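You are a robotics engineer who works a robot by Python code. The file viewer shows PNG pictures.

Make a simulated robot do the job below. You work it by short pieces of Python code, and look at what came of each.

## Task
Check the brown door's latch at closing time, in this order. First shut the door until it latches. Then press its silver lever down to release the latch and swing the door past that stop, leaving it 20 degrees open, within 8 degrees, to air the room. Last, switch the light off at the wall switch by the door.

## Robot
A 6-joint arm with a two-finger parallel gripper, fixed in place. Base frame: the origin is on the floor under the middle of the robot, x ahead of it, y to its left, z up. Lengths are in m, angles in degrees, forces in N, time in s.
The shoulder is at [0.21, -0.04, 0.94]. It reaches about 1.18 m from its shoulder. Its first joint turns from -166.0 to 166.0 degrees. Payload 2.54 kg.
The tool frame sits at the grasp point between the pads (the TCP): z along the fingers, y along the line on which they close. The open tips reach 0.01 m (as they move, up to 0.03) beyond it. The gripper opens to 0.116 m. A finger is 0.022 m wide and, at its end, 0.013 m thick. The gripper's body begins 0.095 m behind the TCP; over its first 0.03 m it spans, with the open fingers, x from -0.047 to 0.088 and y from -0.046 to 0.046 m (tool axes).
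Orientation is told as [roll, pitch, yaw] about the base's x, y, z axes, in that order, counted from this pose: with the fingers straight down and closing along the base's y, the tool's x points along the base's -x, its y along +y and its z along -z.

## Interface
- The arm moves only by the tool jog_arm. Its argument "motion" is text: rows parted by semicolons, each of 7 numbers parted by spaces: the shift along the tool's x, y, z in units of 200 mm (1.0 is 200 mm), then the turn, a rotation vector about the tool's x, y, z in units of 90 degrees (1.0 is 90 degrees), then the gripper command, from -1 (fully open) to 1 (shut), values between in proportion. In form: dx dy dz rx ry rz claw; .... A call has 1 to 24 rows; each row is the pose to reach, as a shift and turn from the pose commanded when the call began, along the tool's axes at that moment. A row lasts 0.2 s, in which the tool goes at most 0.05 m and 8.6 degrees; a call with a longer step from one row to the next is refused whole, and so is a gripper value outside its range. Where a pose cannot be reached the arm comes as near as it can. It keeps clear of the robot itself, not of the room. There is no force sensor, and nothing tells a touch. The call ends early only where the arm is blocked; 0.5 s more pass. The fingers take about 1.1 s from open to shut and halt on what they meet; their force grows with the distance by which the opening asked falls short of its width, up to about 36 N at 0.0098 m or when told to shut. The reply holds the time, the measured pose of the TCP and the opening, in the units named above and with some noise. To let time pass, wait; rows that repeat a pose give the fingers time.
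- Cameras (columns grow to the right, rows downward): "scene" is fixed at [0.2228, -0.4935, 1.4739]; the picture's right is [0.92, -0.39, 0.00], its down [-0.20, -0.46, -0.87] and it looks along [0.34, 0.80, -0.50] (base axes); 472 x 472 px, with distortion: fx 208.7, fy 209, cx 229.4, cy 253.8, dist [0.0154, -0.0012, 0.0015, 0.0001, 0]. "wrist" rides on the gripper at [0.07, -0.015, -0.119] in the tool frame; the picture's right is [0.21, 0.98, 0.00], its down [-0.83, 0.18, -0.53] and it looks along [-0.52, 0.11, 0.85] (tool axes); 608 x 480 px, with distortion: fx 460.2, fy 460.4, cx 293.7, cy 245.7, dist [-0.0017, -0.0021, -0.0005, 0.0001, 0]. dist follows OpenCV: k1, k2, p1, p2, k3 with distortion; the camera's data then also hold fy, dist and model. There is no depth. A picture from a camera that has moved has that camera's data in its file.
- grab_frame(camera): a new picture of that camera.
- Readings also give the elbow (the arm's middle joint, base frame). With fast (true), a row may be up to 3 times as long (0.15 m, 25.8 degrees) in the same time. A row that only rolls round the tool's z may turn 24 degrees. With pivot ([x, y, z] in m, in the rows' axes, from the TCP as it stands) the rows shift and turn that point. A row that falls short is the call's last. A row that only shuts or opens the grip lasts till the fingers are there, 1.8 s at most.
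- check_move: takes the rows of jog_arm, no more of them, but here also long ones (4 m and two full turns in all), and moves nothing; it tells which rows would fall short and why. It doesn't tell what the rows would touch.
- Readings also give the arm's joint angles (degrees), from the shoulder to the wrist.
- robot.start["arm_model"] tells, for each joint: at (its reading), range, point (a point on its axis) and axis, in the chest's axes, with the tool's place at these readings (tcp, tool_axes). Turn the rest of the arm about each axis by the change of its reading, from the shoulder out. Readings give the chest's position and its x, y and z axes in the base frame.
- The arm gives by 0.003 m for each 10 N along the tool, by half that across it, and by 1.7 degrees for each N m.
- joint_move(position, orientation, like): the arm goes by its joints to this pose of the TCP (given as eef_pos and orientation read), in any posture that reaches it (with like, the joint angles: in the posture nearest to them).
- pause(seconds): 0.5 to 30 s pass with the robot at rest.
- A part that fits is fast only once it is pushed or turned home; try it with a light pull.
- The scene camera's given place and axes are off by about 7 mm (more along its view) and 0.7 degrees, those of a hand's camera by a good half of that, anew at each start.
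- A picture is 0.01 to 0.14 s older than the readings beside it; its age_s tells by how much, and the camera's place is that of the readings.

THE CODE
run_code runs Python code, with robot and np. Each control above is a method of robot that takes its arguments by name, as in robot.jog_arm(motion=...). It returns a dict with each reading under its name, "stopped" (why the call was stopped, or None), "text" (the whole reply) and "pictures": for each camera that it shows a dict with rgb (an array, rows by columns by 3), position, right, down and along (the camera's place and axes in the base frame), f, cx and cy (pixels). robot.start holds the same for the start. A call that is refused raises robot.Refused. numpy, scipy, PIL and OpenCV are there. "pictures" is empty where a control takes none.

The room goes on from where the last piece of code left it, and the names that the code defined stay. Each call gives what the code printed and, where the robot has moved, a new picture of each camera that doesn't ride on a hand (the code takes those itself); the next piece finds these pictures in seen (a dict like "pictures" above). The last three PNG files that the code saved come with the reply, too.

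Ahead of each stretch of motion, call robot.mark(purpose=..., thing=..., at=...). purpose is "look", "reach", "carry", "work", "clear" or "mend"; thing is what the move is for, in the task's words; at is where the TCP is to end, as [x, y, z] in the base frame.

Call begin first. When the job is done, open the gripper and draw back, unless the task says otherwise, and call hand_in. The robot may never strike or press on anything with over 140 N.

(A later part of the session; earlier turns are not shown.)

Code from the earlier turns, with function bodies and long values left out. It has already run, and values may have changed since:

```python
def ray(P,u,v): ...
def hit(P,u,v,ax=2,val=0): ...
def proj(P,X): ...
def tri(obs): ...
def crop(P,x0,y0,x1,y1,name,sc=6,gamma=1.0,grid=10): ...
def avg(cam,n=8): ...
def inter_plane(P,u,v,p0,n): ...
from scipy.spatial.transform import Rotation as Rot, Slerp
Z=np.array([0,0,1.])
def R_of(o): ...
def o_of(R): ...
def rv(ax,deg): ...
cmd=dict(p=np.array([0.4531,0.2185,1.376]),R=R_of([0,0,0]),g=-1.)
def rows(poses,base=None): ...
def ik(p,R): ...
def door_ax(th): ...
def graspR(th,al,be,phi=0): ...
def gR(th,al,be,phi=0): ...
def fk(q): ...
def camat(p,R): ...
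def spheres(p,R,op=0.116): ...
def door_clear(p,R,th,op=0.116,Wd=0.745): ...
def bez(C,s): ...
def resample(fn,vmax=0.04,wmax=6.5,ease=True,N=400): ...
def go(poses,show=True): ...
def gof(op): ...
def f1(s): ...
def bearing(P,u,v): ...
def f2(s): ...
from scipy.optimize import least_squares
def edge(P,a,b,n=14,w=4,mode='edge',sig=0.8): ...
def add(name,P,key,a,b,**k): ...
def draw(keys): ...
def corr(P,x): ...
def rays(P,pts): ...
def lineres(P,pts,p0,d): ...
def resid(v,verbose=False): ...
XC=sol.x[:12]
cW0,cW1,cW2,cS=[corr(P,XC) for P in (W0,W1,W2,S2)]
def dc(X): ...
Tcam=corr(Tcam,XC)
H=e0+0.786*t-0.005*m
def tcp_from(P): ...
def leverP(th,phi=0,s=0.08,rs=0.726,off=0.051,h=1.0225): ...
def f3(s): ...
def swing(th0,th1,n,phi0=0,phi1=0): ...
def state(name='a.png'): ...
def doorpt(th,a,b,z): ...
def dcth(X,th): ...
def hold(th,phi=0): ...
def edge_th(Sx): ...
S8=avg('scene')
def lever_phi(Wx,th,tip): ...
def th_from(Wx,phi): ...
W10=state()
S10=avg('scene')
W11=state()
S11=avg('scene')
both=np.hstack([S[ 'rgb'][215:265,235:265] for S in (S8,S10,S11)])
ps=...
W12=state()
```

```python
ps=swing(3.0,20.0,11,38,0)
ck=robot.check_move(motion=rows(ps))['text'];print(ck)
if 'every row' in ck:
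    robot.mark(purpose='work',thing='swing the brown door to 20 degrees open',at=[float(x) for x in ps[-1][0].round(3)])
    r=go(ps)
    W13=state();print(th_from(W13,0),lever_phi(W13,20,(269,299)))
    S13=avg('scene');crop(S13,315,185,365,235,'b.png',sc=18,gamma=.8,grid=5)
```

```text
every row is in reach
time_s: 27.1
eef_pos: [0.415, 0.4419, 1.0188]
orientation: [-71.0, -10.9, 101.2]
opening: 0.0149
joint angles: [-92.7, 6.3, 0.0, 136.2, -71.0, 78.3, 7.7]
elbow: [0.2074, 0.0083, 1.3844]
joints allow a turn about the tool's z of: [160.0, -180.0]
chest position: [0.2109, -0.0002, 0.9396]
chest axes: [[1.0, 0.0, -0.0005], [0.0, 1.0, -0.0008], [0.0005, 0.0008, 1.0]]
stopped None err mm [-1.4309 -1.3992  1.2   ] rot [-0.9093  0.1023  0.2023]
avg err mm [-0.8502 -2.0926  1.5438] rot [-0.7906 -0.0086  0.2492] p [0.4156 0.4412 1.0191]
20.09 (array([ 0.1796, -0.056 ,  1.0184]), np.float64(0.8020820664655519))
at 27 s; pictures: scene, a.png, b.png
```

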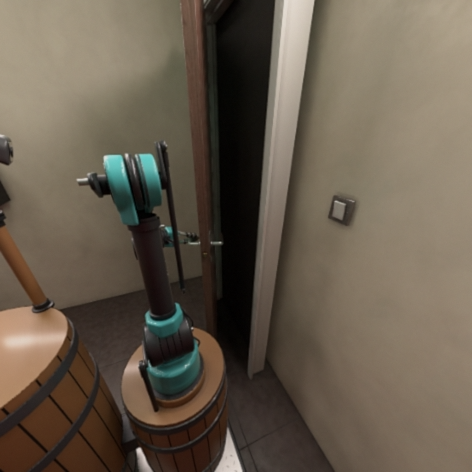

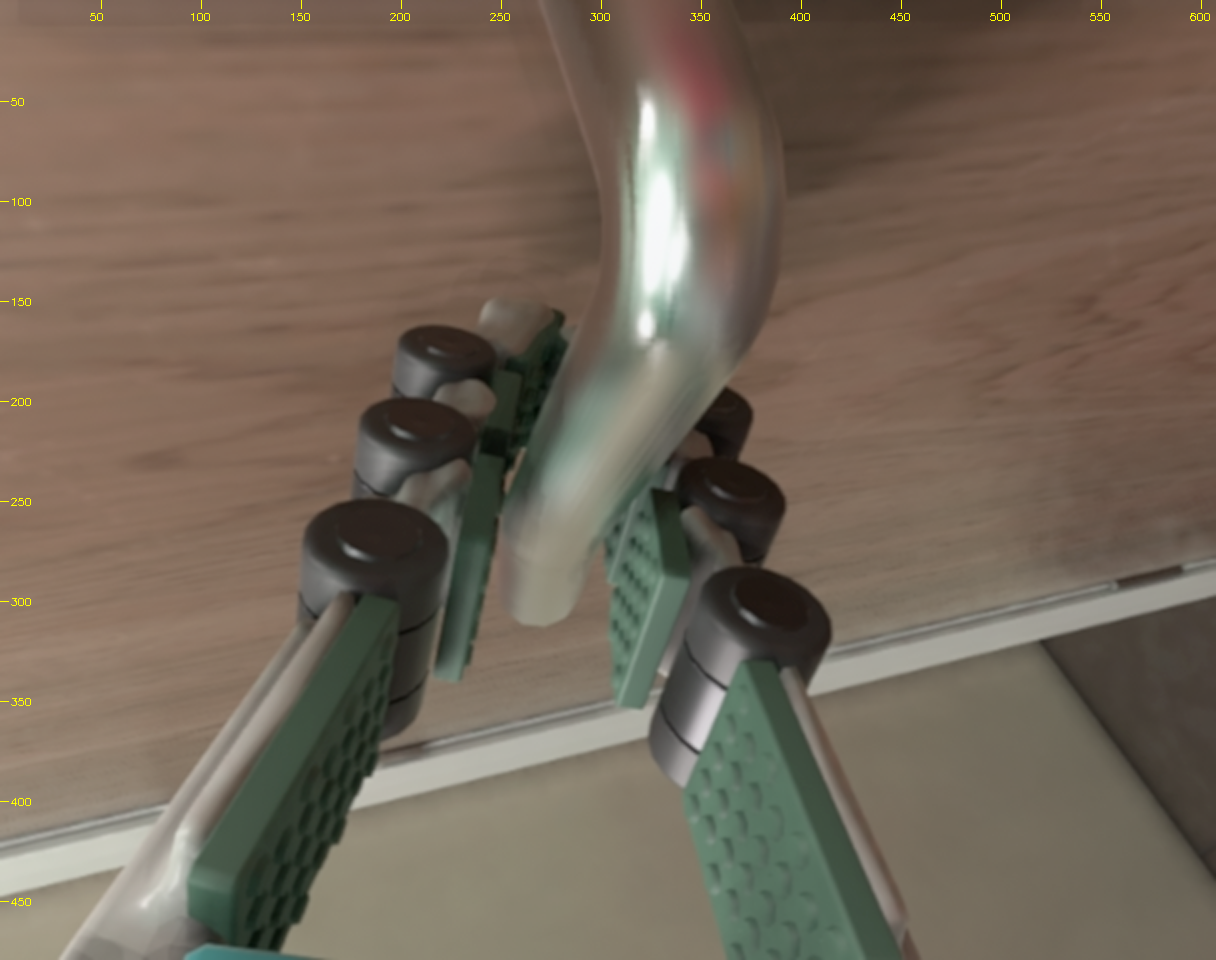

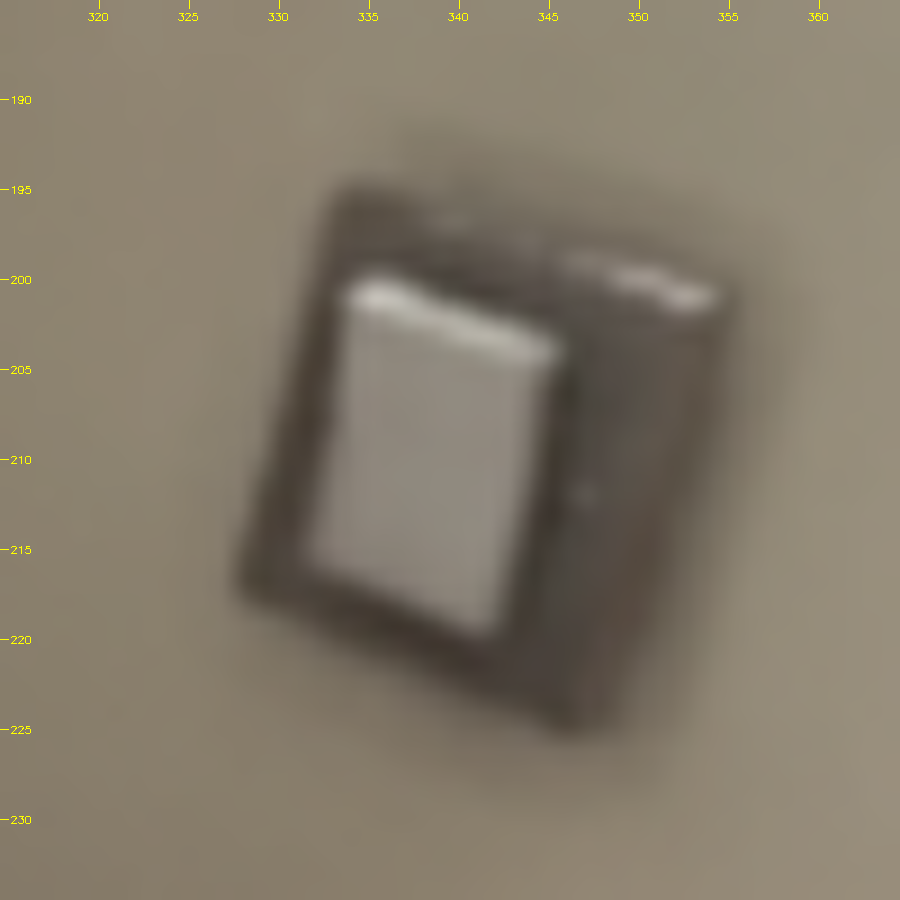

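```python
for nm,(u,v),xs in [('plate TL',(333,194.7),(0.840,)),('plate TR',(353.5,201),(0.840,)),('plate BR',(346.5,225.3),(0.840,)),('plate BL',(327.5,217.3),(0.840,)),
   ('rock TL',(333.8,201),(0.828,0.832,0.836)),('rock TR',(344.8,204.7),(0.828,0.832,0.836)),('rock BL',(331.5,216),(0.834,0.838)),('rock BR',(342,220),(0.834,0.838))]:
    print(nm,[hit(cS,u,v,0,x).round(4).tolist() for x in xs])
print('W0 plate',hit(cW0,35,420.5,0,0.84),hit(cW0,9,427,0,0.837),hit(cW0,3.5,456,0,0.84))
PITCH=25
R_sw=R_of([0,-(90-PITCH),0]);print(R_sw)
p_pre=np.array([0.73,0.0,1.283]);q_pre=ik(p_pre,R_sw)[0];print(q_pre)
p0,R0=cmd['p'].copy(),cmd['R'].copy()
p_b=p0-0.06*R0[:,2];q_b=ik(p_b,R0)[0];print(q_b)
t20,m20=door_ax(20)
OBS=[(doorpt(20,a,b,1.023),0.01) for a in (0.06,0.1,0.14,0.18) for b in (-0.056,0.094)]+[(doorpt(20,-0.005,0.019,1.0),0.012),(doorpt(20,0.06,-0.025,1.023),0.01)]
def clear(p,R,op=0.04):
    S=spheres(p,R,op);Cc=np.array([s[0] for s in S]);r=np.array([s[1] for s in S])
    a=-(Cc-H)@t20;b=(Cc-H)@m20-0.005
    d=np.hypot(np.maximum(np.maximum(a-0.786,0),-a),np.maximum(np.maximum(-b,0),b-0.038))-r
    d2=min((np.linalg.norm(Cc-o,axis=1)-r-ro).min() for o,ro in OBS)
    dj=(np.hypot(np.maximum(0.666-Cc[:,0],0),np.maximum(0.2-Cc[:,1],0))-r).min()
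    return min(d.min(),dj),d2
from scipy.optimize import minimize
ss=np.linspace(0,1,26)
dq=ik(p0-0.07*R0[:,2],R0)[0]-q_b
dq2=ik(p_pre-0.01*R_sw[:,2],R_sw)[0]-q_pre
def ctrl(x): return [q_b,q_b+dq*x[0],x[2:8],x[8:14],q_pre+dq2*x[1],q_pre]
def res(x):
    C=ctrl(x);Q=np.array([bez(C,s) for s in ss]);F=[fk(q) for q in Q];P=np.array([f[0] for f in F])
    cl=np.array([clear(*f) for f in F]);need=np.minimum(0.065,0.045+ss*0.2);need2=np.minimum(0.05,ss*0.3)
    return np.r_[np.diff(P,axis=0).ravel()*5,np.diff(Q,axis=0).ravel()*0.012,np.diff(P,2,axis=0).ravel()*25,np.maximum(need-cl[:,0],0)*60,np.maximum(need2-cl[:,1],0)*60,np.maximum(Q[:,2]-Q[:,1]-136,0)*.2,np.maximum(-24-Q[:,1],0)*.2,np.maximum(Q[:,4]-110,0)*.2,np.maximum(22-Q[:,4],0)*.2]
x0=np.r_[3,3,[-105,-28,85,-10,95,10],[-20,-30,80,0,95,0]]
so=least_squares(res,x0,bounds=(np.r_[1.5,2,[-np.inf]*12],np.r_[8,10,[np.inf]*12]),max_nfev=40,x_scale=np.r_[1,1,[10]*12])
CS=ctrl(so.x)
for s in ss[::2].tolist()+[1]:
    q=bez(CS,s);p,R=fk(q);print(q.round(0),p.round(3),np.round(clear(p,R),3))
```

```text
plate TL [[0.84, 0.0436, 1.2831]]
plate TR [[0.84, -0.0402, 1.2827]]
plate BR [[0.84, -0.0415, 1.2]]
plate BL [[0.84, 0.043, 1.1998]]
rock TL [[0.828, 0.0233, 1.2674], [0.832, 0.0267, 1.266], [0.836, 0.0302, 1.2647]]
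rock TR [[0.828, -0.0227, 1.2672], [0.832, -0.0196, 1.2659], [0.836, -0.0164, 1.2645]]
rock BL [[0.834, 0.022, 1.2127], [0.838, 0.0254, 1.211]]
rock BR [[0.834, -0.0239, 1.2137], [0.838, -0.0207, 1.212]]
W0 plate [0.84   0.0386 1.1983] [0.837  0.0196 1.2111] [0.84   0.0281 1.2393]
[[-0.4226  0.      0.9063]
 [ 0.      1.      0.    ]
 [-0.9063  0.     -0.4226]]
[ -7.6462 -25.4875  83.6122 -15.9254  26.0711  17.6229]
[-100.1702    3.6143  133.4581  -71.6281   85.408    10.887 ]
[-100.    4.  133.  -72.   85.   11.] [0.361 0.429 1.036] [0.061 0.018]
[-104.   -1.  128.  -67.   90.   11.] [0.33  0.409 1.048] [0.082 0.04 ]
[-106.   -8.  118.  -58.   95.   10.] [0.307 0.371 1.07 ] [0.089 0.059]
[-105.  -15.  105.  -48.   99.   10.] [0.302 0.322 1.111] [0.074 0.097]
[-99. -20.  91. -40. 102.  13.] [0.318 0.268 1.169] [0.064 0.154]
[-90. -23.  79. -35. 103.  17.] [0.348 0.216 1.229] [0.086 0.21 ]
[-77. -24.  70. -32.  99.  23.] [0.39  0.172 1.279] [0.066 0.256]
[-63. -24.  64. -31.  92.  28.] [0.443 0.138 1.31 ] [0.064 0.292]
[-48. -23.  63. -30.  81.  31.] [0.51  0.111 1.322] [0.074 0.316]
[-33. -23.  65. -28.  67.  31.] [0.588 0.082 1.319] [0.106 0.339]
[-21. -23.  70. -25.  52.  28.] [0.658 0.049 1.308] [0.107 0.376]
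[-13. -24.  77. -21.  37.  23.] [0.706 0.019 1.296] [0.128 0.388]
[ -8. -26.  82. -17.  28.  19.] [0.726 0.002 1.286] [0.144 0.387]
[ -8. -25.  84. -16.  26.  18.] [ 0.73  -0.     1.283] [0.146 0.386]
at 27 s; pictures: none, as the robot has not moved
```

```python
p_pre=np.array([0.75,0.001,1.264]);q_pre=ik(p_pre,R_sw)[0]
dq2=ik(p_pre-np.array([0.01,0,-0.001]),R_sw)[0]-q_pre
so=least_squares(res,so.x,bounds=(np.r_[1.5,2,[-np.inf]*12],np.r_[8,10,[np.inf]*12]),max_nfev=40,x_scale=np.r_[1,1,[10]*12])
CS=ctrl(so.x)
def f4(s):
    p,R=fk(bez(CS,s));return p,R,float(np.interp(s,[0.2,0.7],[gof(0.04),1.0]))
path=resample(f4,vmax=0.046,wmax=8.0,ease=False)
lead=[(p0-d*R0[:,2],R0,gof(0.04)) for d in (0.012,0.035,0.06)]
last=path[-1];prev=path[-2]
ps=lead+path
print(len(ps))
for p,R,g in ps: print(p.round(3),ik(p,R)[0].round(0),round(g,2),np.round(clear(p,R),3))
print(robot.check_move(motion=rows(ps[:24]))['text'])
```

```text
22
[0.405 0.44  1.021] [-94.   6. 136. -71.  80.   9.] 0.31 [0.023 0.007]
[0.384 0.435 1.029] [-97.   5. 135. -72.  82.  10.] 0.31 [0.041 0.011]
[0.361 0.429 1.036] [-100.    4.  133.  -72.   85.   11.] 0.31 [0.061 0.018]
[0.327 0.405 1.051] [-105.   -1.  127.  -66.   91.   14.] 0.31 [0.083 0.042]
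[0.31  0.376 1.07 ] [-106.   -7.  119.  -59.   95.   17.] 0.31 [0.087 0.056]
[0.304 0.344 1.096] [-106.  -12.  110.  -53.   99.   20.] 0.32 [0.08  0.077]
[0.307 0.312 1.128] [-104.  -16.  101.  -47.  101.   22.] 0.39 [0.068 0.106]
[0.316 0.281 1.161] [-100.  -19.   94.  -43.  103.   23.] 0.45 [0.064 0.138]
[0.329 0.252 1.193] [-96. -21.  87. -39. 104.  24.] 0.51 [0.07  0.173]
[0.346 0.224 1.224] [-91. -23.  81. -37. 104.  24.] 0.57 [0.086 0.202]
[0.367 0.196 1.253] [-85. -24.  75. -35. 103.  24.] 0.63 [0.073 0.229]
[0.393 0.169 1.279] [-77. -24.  70. -33. 100.  24.] 0.7 [0.064 0.256]
[0.426 0.145 1.299] [-68. -24.  66. -32.  96.  23.] 0.78 [0.067 0.279]
[0.465 0.126 1.309] [-58. -24.  64. -31.  89.  22.] 0.85 [0.064 0.298]
[0.508 0.11  1.312] [-48. -24.  64. -30.  82.  21.] 0.92 [0.074 0.309]
[0.551 0.095 1.309] [-40. -24.  65. -29.  74.  20.] 0.98 [0.09  0.316]
[0.593 0.08  1.303] [-32. -24.  67. -28.  66.  19.] 1.0 [0.109 0.328]
[0.633 0.063 1.296] [-26. -24.  70. -26.  57.  18.] 1.0 [0.103 0.345]
[0.669 0.046 1.288] [-20. -24.  74. -24.  49.  18.] 1.0 [0.11  0.365]
[0.698 0.029 1.28 ] [-15. -24.  78. -22.  41.  18.] 1.0 [0.119 0.379]
[0.722 0.013 1.273] [-11. -24.  82. -19.  33.  18.] 1.0 [0.131 0.379]
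[0.75  0.001 1.264] [ -7. -23.  88. -15.  26.  17.] 1.0 [0.141 0.378]
every row is in reach
at 27 s; pictures: scene
```

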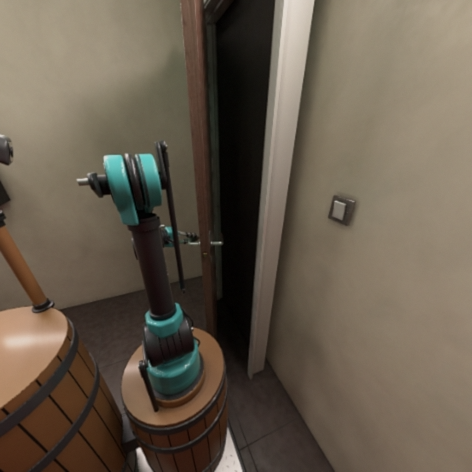

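```python
robot.mark(purpose='clear',thing="the brown door's silver lever",at=[float(x) for x in p0.round(3)])
r=go([(p0,R0,gof(0.04))])
if r['opening']>0.035:
    ps2=ps[:-1]+[((ps[-2][0]*.3+ps[-1][0]*.7),Slerp([0,1],Rot.from_matrix([ps[-2][1],ps[-1][1]]))(.75).as_matrix(),1.0),ps[-1]]
    robot.mark(purpose='reach',thing='the wall switch by the door',at=[float(x) for x in p_pre.round(3)])
    r=go(ps2)
    W14=state();S14=avg('scene');crop(S14,270,160,370,240,'b.png',sc=11,gamma=.8,grid=10)
```

```text
time_s: 27.8
eef_pos: [0.416, 0.4438, 1.0192]
orientation: [-71.4, -11.7, 101.1]
opening: 0.0404
joint angles: [-92.6, 6.4, 0.0, 136.1, -71.4, 78.2, 8.5]
elbow: [0.2076, 0.0121, 1.3812]
joints allow a turn about the tool's z of: [160.0, -180.0]
chest position: [0.2109, -0.0001, 0.9396]
chest axes: [[1.0, 0.0, -0.0005], [0.0, 1.0, -0.0008], [0.0005, 0.0008, 1.0]]
stopped None err mm [-0.4309  0.5008  1.6   ] rot [-0.0488 -0.128   0.0229]
time_s: 33.6
eef_pos: [0.7505, 0.0031, 1.2652]
orientation: [0.7, -65.0, -0.5]
opening: 0.0
joint angles: [-7.6, -23.0, 0.0, 87.2, -15.5, 26.0, 17.4]
elbow: [0.0369, -0.0628, 1.3489]
joints allow a turn about the tool's z of: [150.0, -190.0]
chest position: [0.21, -0.0004, 0.9391]
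chest axes: [[1.0, 0.0, -0.0006], [0.0, 1.0, 0.0002], [0.0006, -0.0002, 1.0]]
stopped None err mm [0.5 2.1 1.2] rot [ 0.2958 -0.0013  0.1344]
avg err mm [-1.0031  1.199   0.1077] rot [ 0.1203 -0.0525  0.0945] p [0.749  0.0022 1.2641]
at 34 s; pictures: scene, a.png, b.png
```

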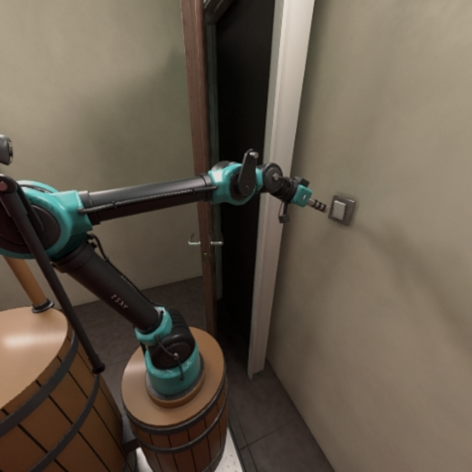

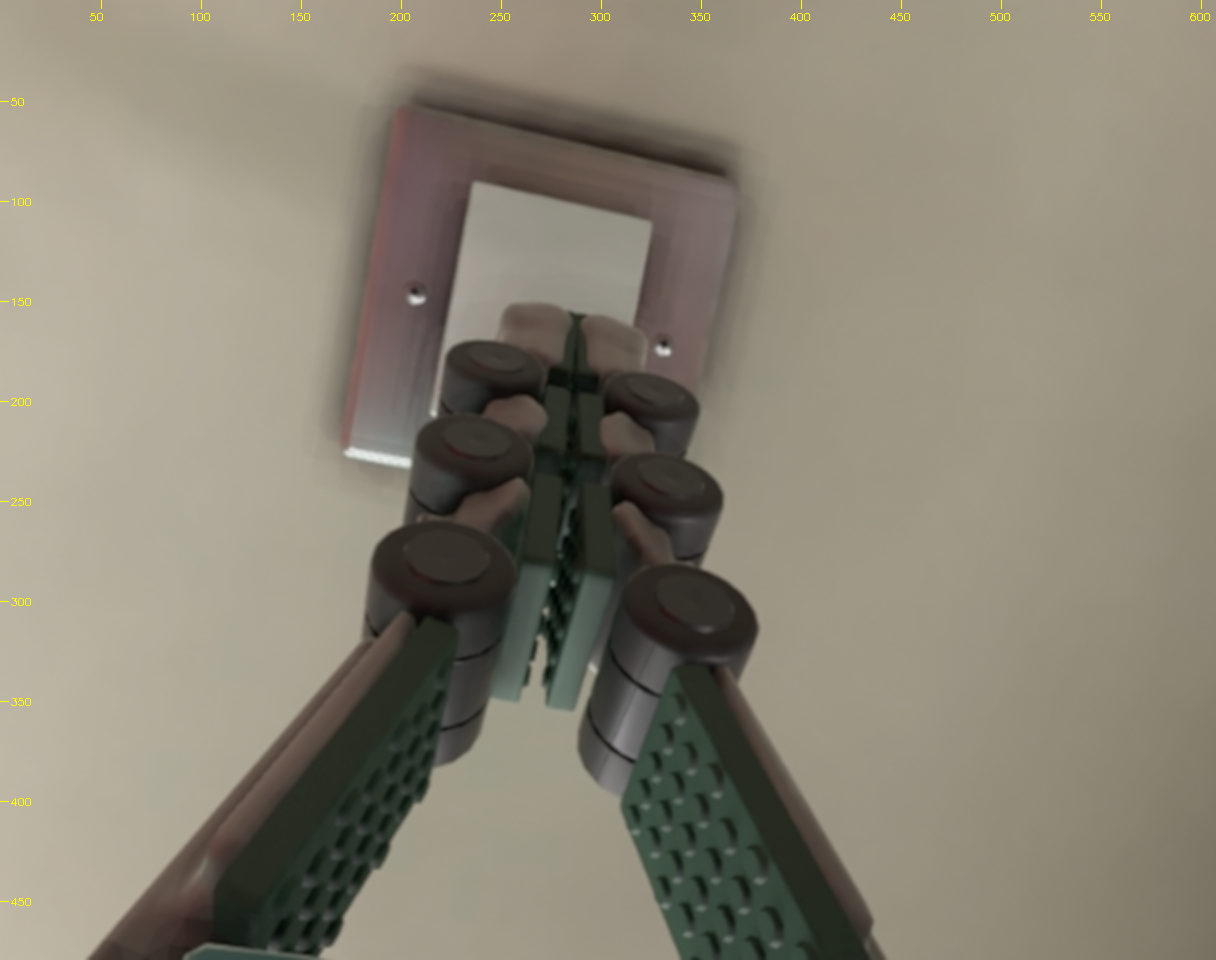

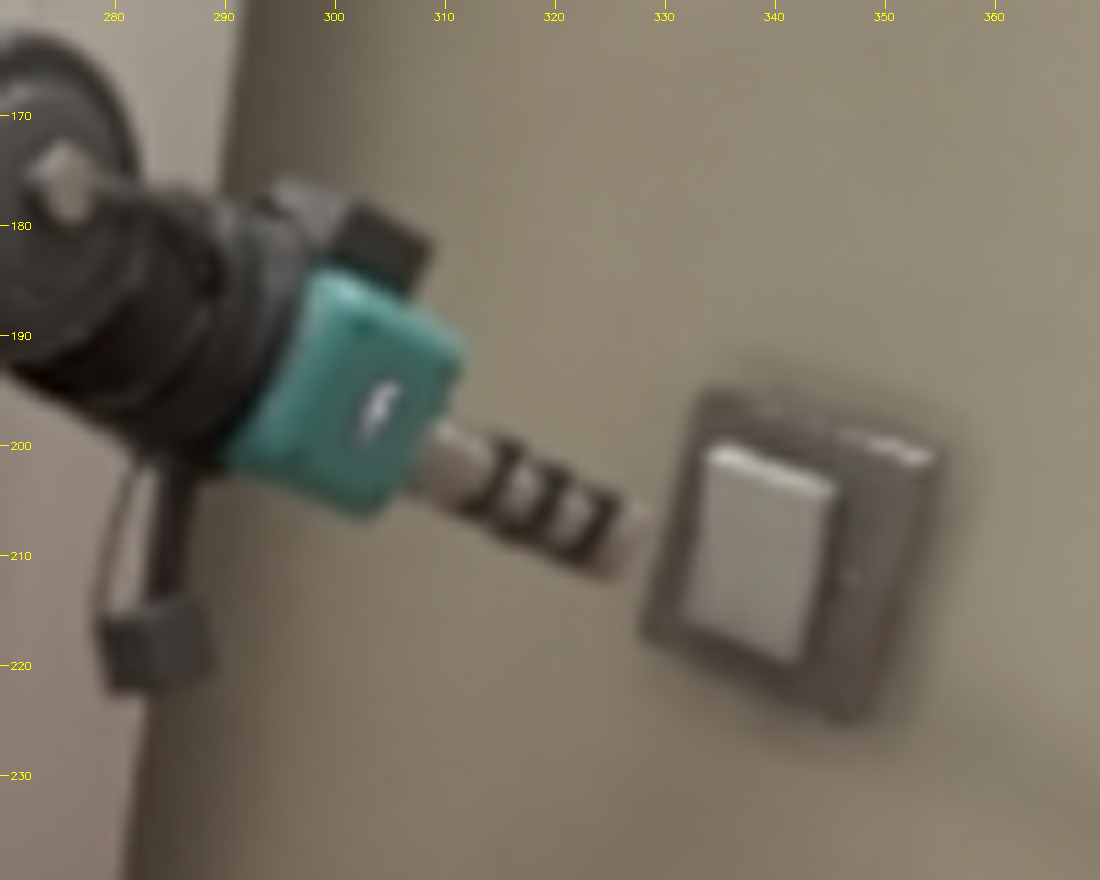

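```python
c14=corr(W14,XC)
for nm,a,b in [('rock BR',(237,90.5),(342,220)),('rock BL',(326,110.5),(331.5,216)),('rock TR',(214.5,207.5),(344.8,204.5)),('plate BL',(368,92),(327.5,217.3)),('plate TR',(172,227),(353.5,201)),('screw',(208,146),(346.8,212))]:
    print(nm,tri([(c14,*a),(cS,*b)]))
print('tip lower edge in tool',hit(Tcam,288,156.5,0,0.011),hit(Tcam,288,156.5,1,0))
p14,R14=tcp_from(W14)
for zz in (0.025,0.03,0.035): print(zz,proj(cS,[p14+R14@[-.011,-0.008,zz],p14+R14@[.011,-0.008,zz]]).round(1).tolist())
print('tip',tri([(c14,270,153),(cS,325.5,212.5)]))
print('brightness',S14['rgb'].mean(),W14['rgb'].mean())
```

```text
rock BR (array([ 0.8348, -0.0233,  1.2135]), [array([-0. , -0.2]), array([ 0., -0.])])
rock BL (array([0.831 , 0.0194, 1.214 ]), [array([-0. , -0.1]), array([ 0., -0.])])
rock TR (array([ 0.8265, -0.0235,  1.2686]), [array([-0.2, -0.6]), array([-0. , -0.1])])
plate BL (array([0.835 , 0.0384, 1.2013]), [array([0.1, 1.6]), array([-0. ,  0.2])])
plate TR (array([ 0.8373, -0.0423,  1.2833]), [array([0.2, 0.5]), array([0. , 0.1])])
screw (array([ 0.8362, -0.0316,  1.2427]), [array([0.6, 2.9]), array([-0. ,  0.4])])
tip lower edge in tool [ 0.011  -0.0009  0.0284] [ 0.0064 -0.      0.04  ]
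0.025 [[328.4, 206.2], [324.8, 212.5]]
0.03 [[329.3, 206.7], [325.7, 212.9]]
0.035 [[330.2, 207.2], [326.6, 213.3]]
tip (array([ 0.7712, -0.0049,  1.2424]), [array([0.1, 0.6]), array([0. , 0.1])])
brightness 88.85308789380446 110.52333470394737
at 34 s; pictures: none, as the robot has not moved
```

```python
ps=[(np.array([x,y,z]),R_sw,1.0) for x,y,z in ((0.765,-0.001,1.263),(0.783,-0.0025,1.262),(0.795,-0.003,1.262),(0.802,-0.003,1.262),(0.8065,-0.003,1.262))]
robot.mark(purpose='work',thing='switch the light off at the wall switch',at=[float(x) for x in ps[-1][0].round(3)])
r=go(ps)
W15=state();S15=avg('scene');crop(S15,300,180,370,240,'b.png',sc=14,gamma=.8,grid=10)
print('brightness',S15['rgb'].mean(),W15['rgb'].mean())
```

```text
time_s: 35.0
eef_pos: [0.8051, -0.0013, 1.2623]
orientation: [0.8, -64.8, -0.5]
opening: 0.0
joint angles: [-5.7, -15.7, 0.0, 90.1, -11.4, 25.8, 12.9]
elbow: [0.0887, -0.054, 1.3672]
joints allow a turn about the tool's z of: [160.0, -180.0]
chest position: [0.2097, -0.0003, 0.9391]
chest axes: [[1.0, 0.0, -0.0003], [0.0, 1.0, 0.0001], [0.0003, -0.0001, 1.0]]
stopped None err mm [-1.4  1.7  0.3] rot [0.3402 0.1985 0.2245]
avg err mm [-2.9263 -0.2334  0.0829] rot [ 0.2803  0.1418 -0.0291] p [ 0.8036 -0.0032  1.2621]
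brightness 0.18270462271377957 0.32898391812865496
at 35 s; pictures: scene, a.png, b.png
```

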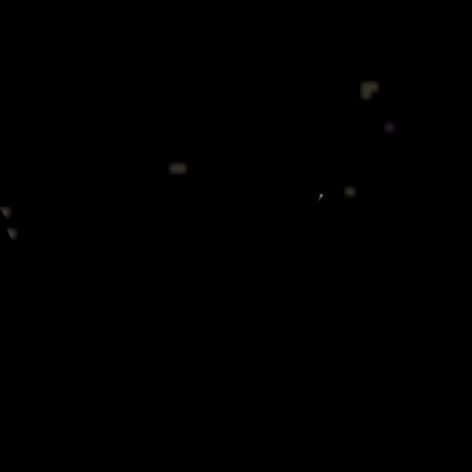

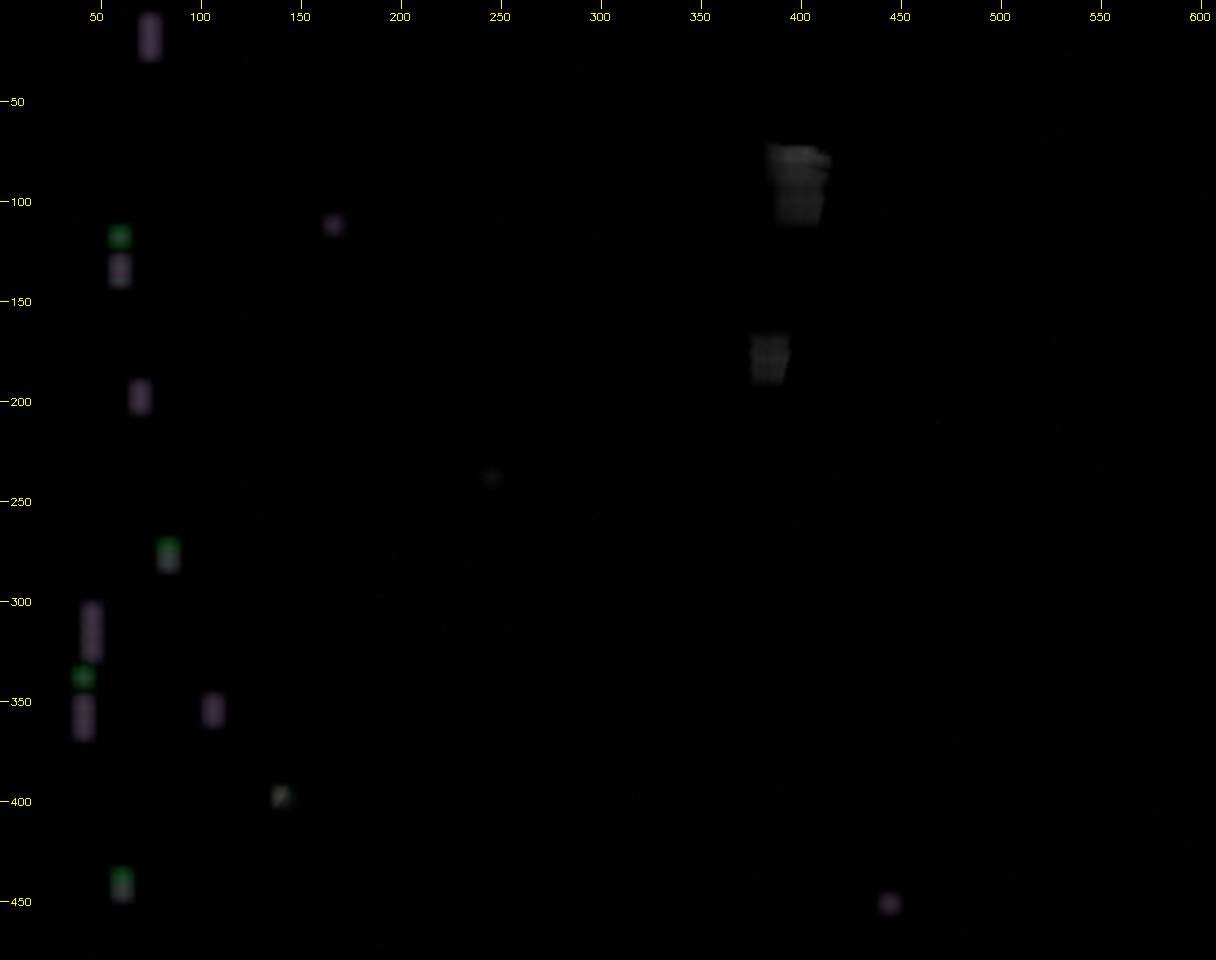

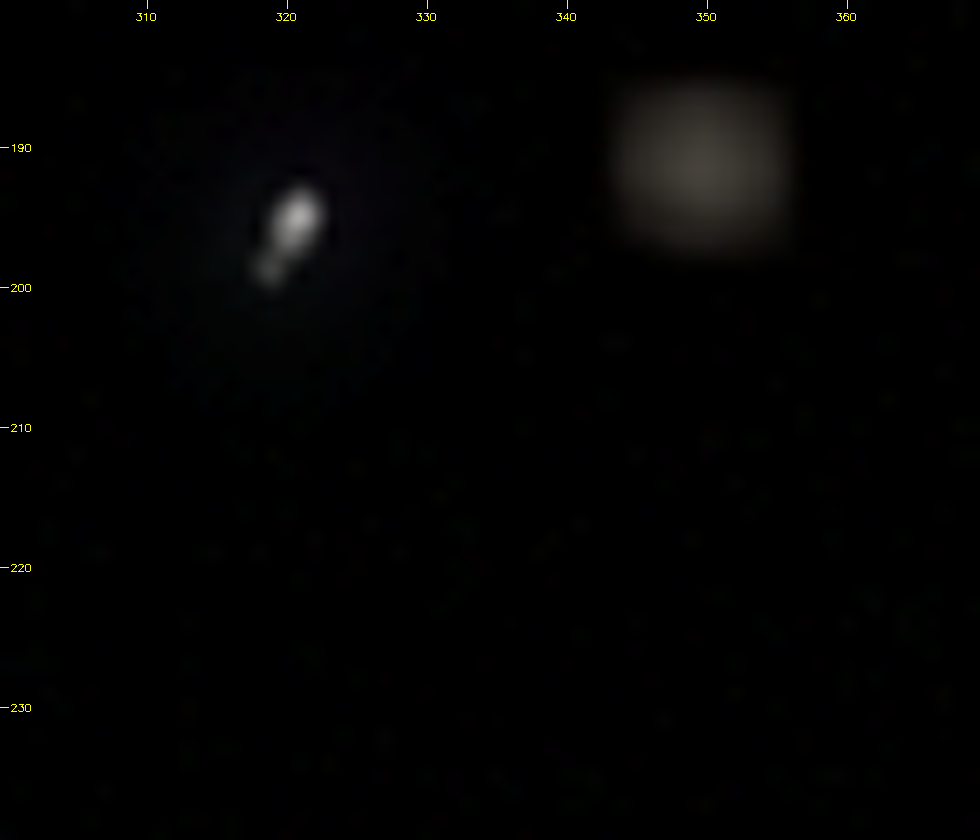

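```python
ps=[(np.array([x,-0.003,z]),R_sw,g) for x,z,g in ((0.795,1.263,1),(0.77,1.268,0.6),(0.74,1.276,0),(0.715,1.284,-0.6),(0.70,1.289,-1),(0.695,1.29,-1))]
ck=robot.check_move(motion=rows(ps))['text'];print(ck)
if 'every row' in ck:
    robot.mark(purpose='clear',thing='the wall switch',at=[float(x) for x in ps[-1][0].round(3)])
    r=go(ps)
S16=avg('scene',16);W16=avg('wrist')
print('brightness',S16['rgb'].mean(),W16['rgb'].mean())
for nm,Sx in (('held',S13),('let go',S14)):
    a,b=proj(cS,[doorpt(20,0,0,1.78),doorpt(20,0,0,1.42)])
    pts=edge(Sx,a,b,w=3)
    ths=np.linspace(10,30,401)
    print(nm,'door angle',ths[np.argmin([np.abs(lineres(cS,pts,doorpt(x,0,0,0),Z)).mean() for x in ths])])
crop(S16,0,0,472,472,'a.png',sc=2,gamma=.35,grid=0)
```

```text
every row is in reach
time_s: 36.6
eef_pos: [0.6948, -0.0016, 1.291]
orientation: [0.4, -64.9, -0.2]
opening: 0.1155
joint angles: [-8.2, -30.0, 0.0, 79.7, -16.8, 26.2, 18.7]
elbow: [-0.0105, -0.0735, 1.3259]
joints allow a turn about the tool's z of: [150.0, -190.0]
chest position: [0.21, -0.0004, 0.9391]
chest axes: [[1.0, 0.0, -0.0005], [0.0, 1.0, 0.0002], [0.0005, -0.0002, 1.0]]
stopped None err mm [-0.2  1.4  1. ] rot [0.1695 0.0997 0.1624]
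brightness 0.11813984247821507 0.5492621527777778
held door angle 20.1
let go door angle 20.1
at 37 s; pictures: scene, a.png
```

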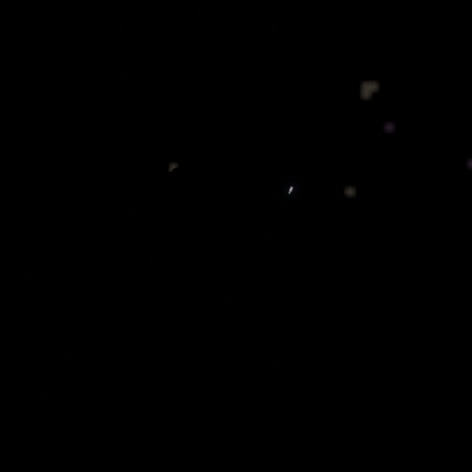

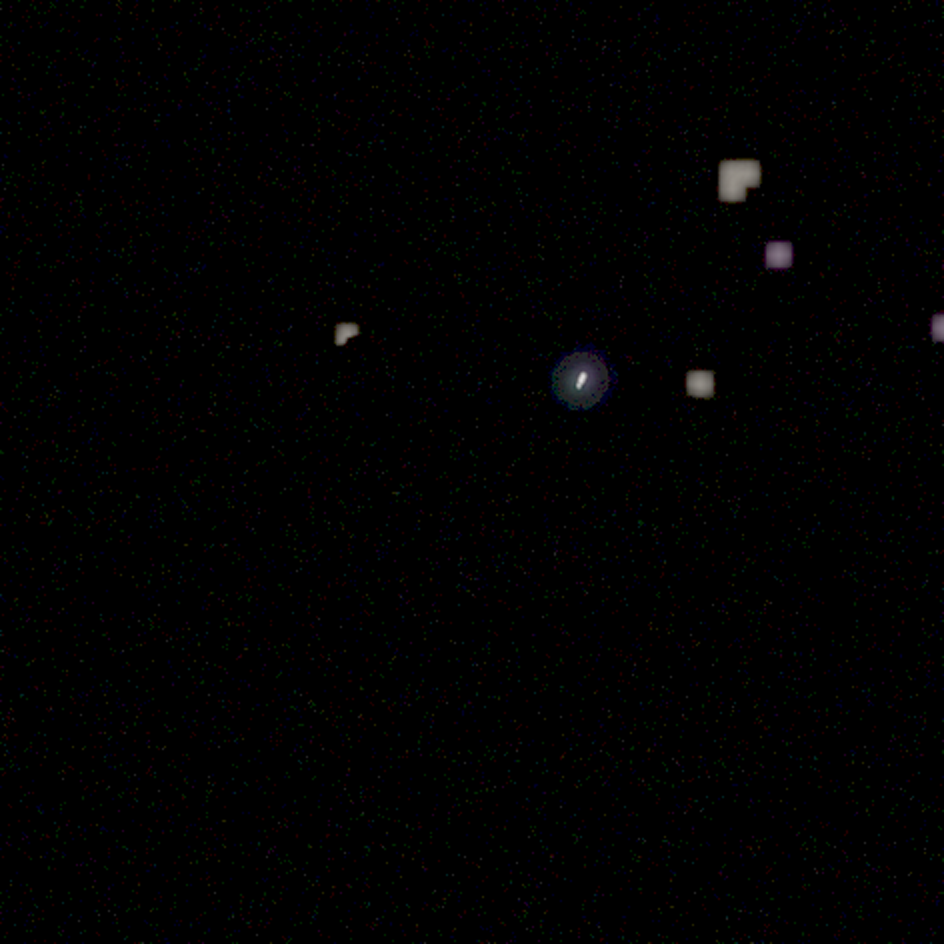

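Request:
hand_in()

```text
Handed in.
```

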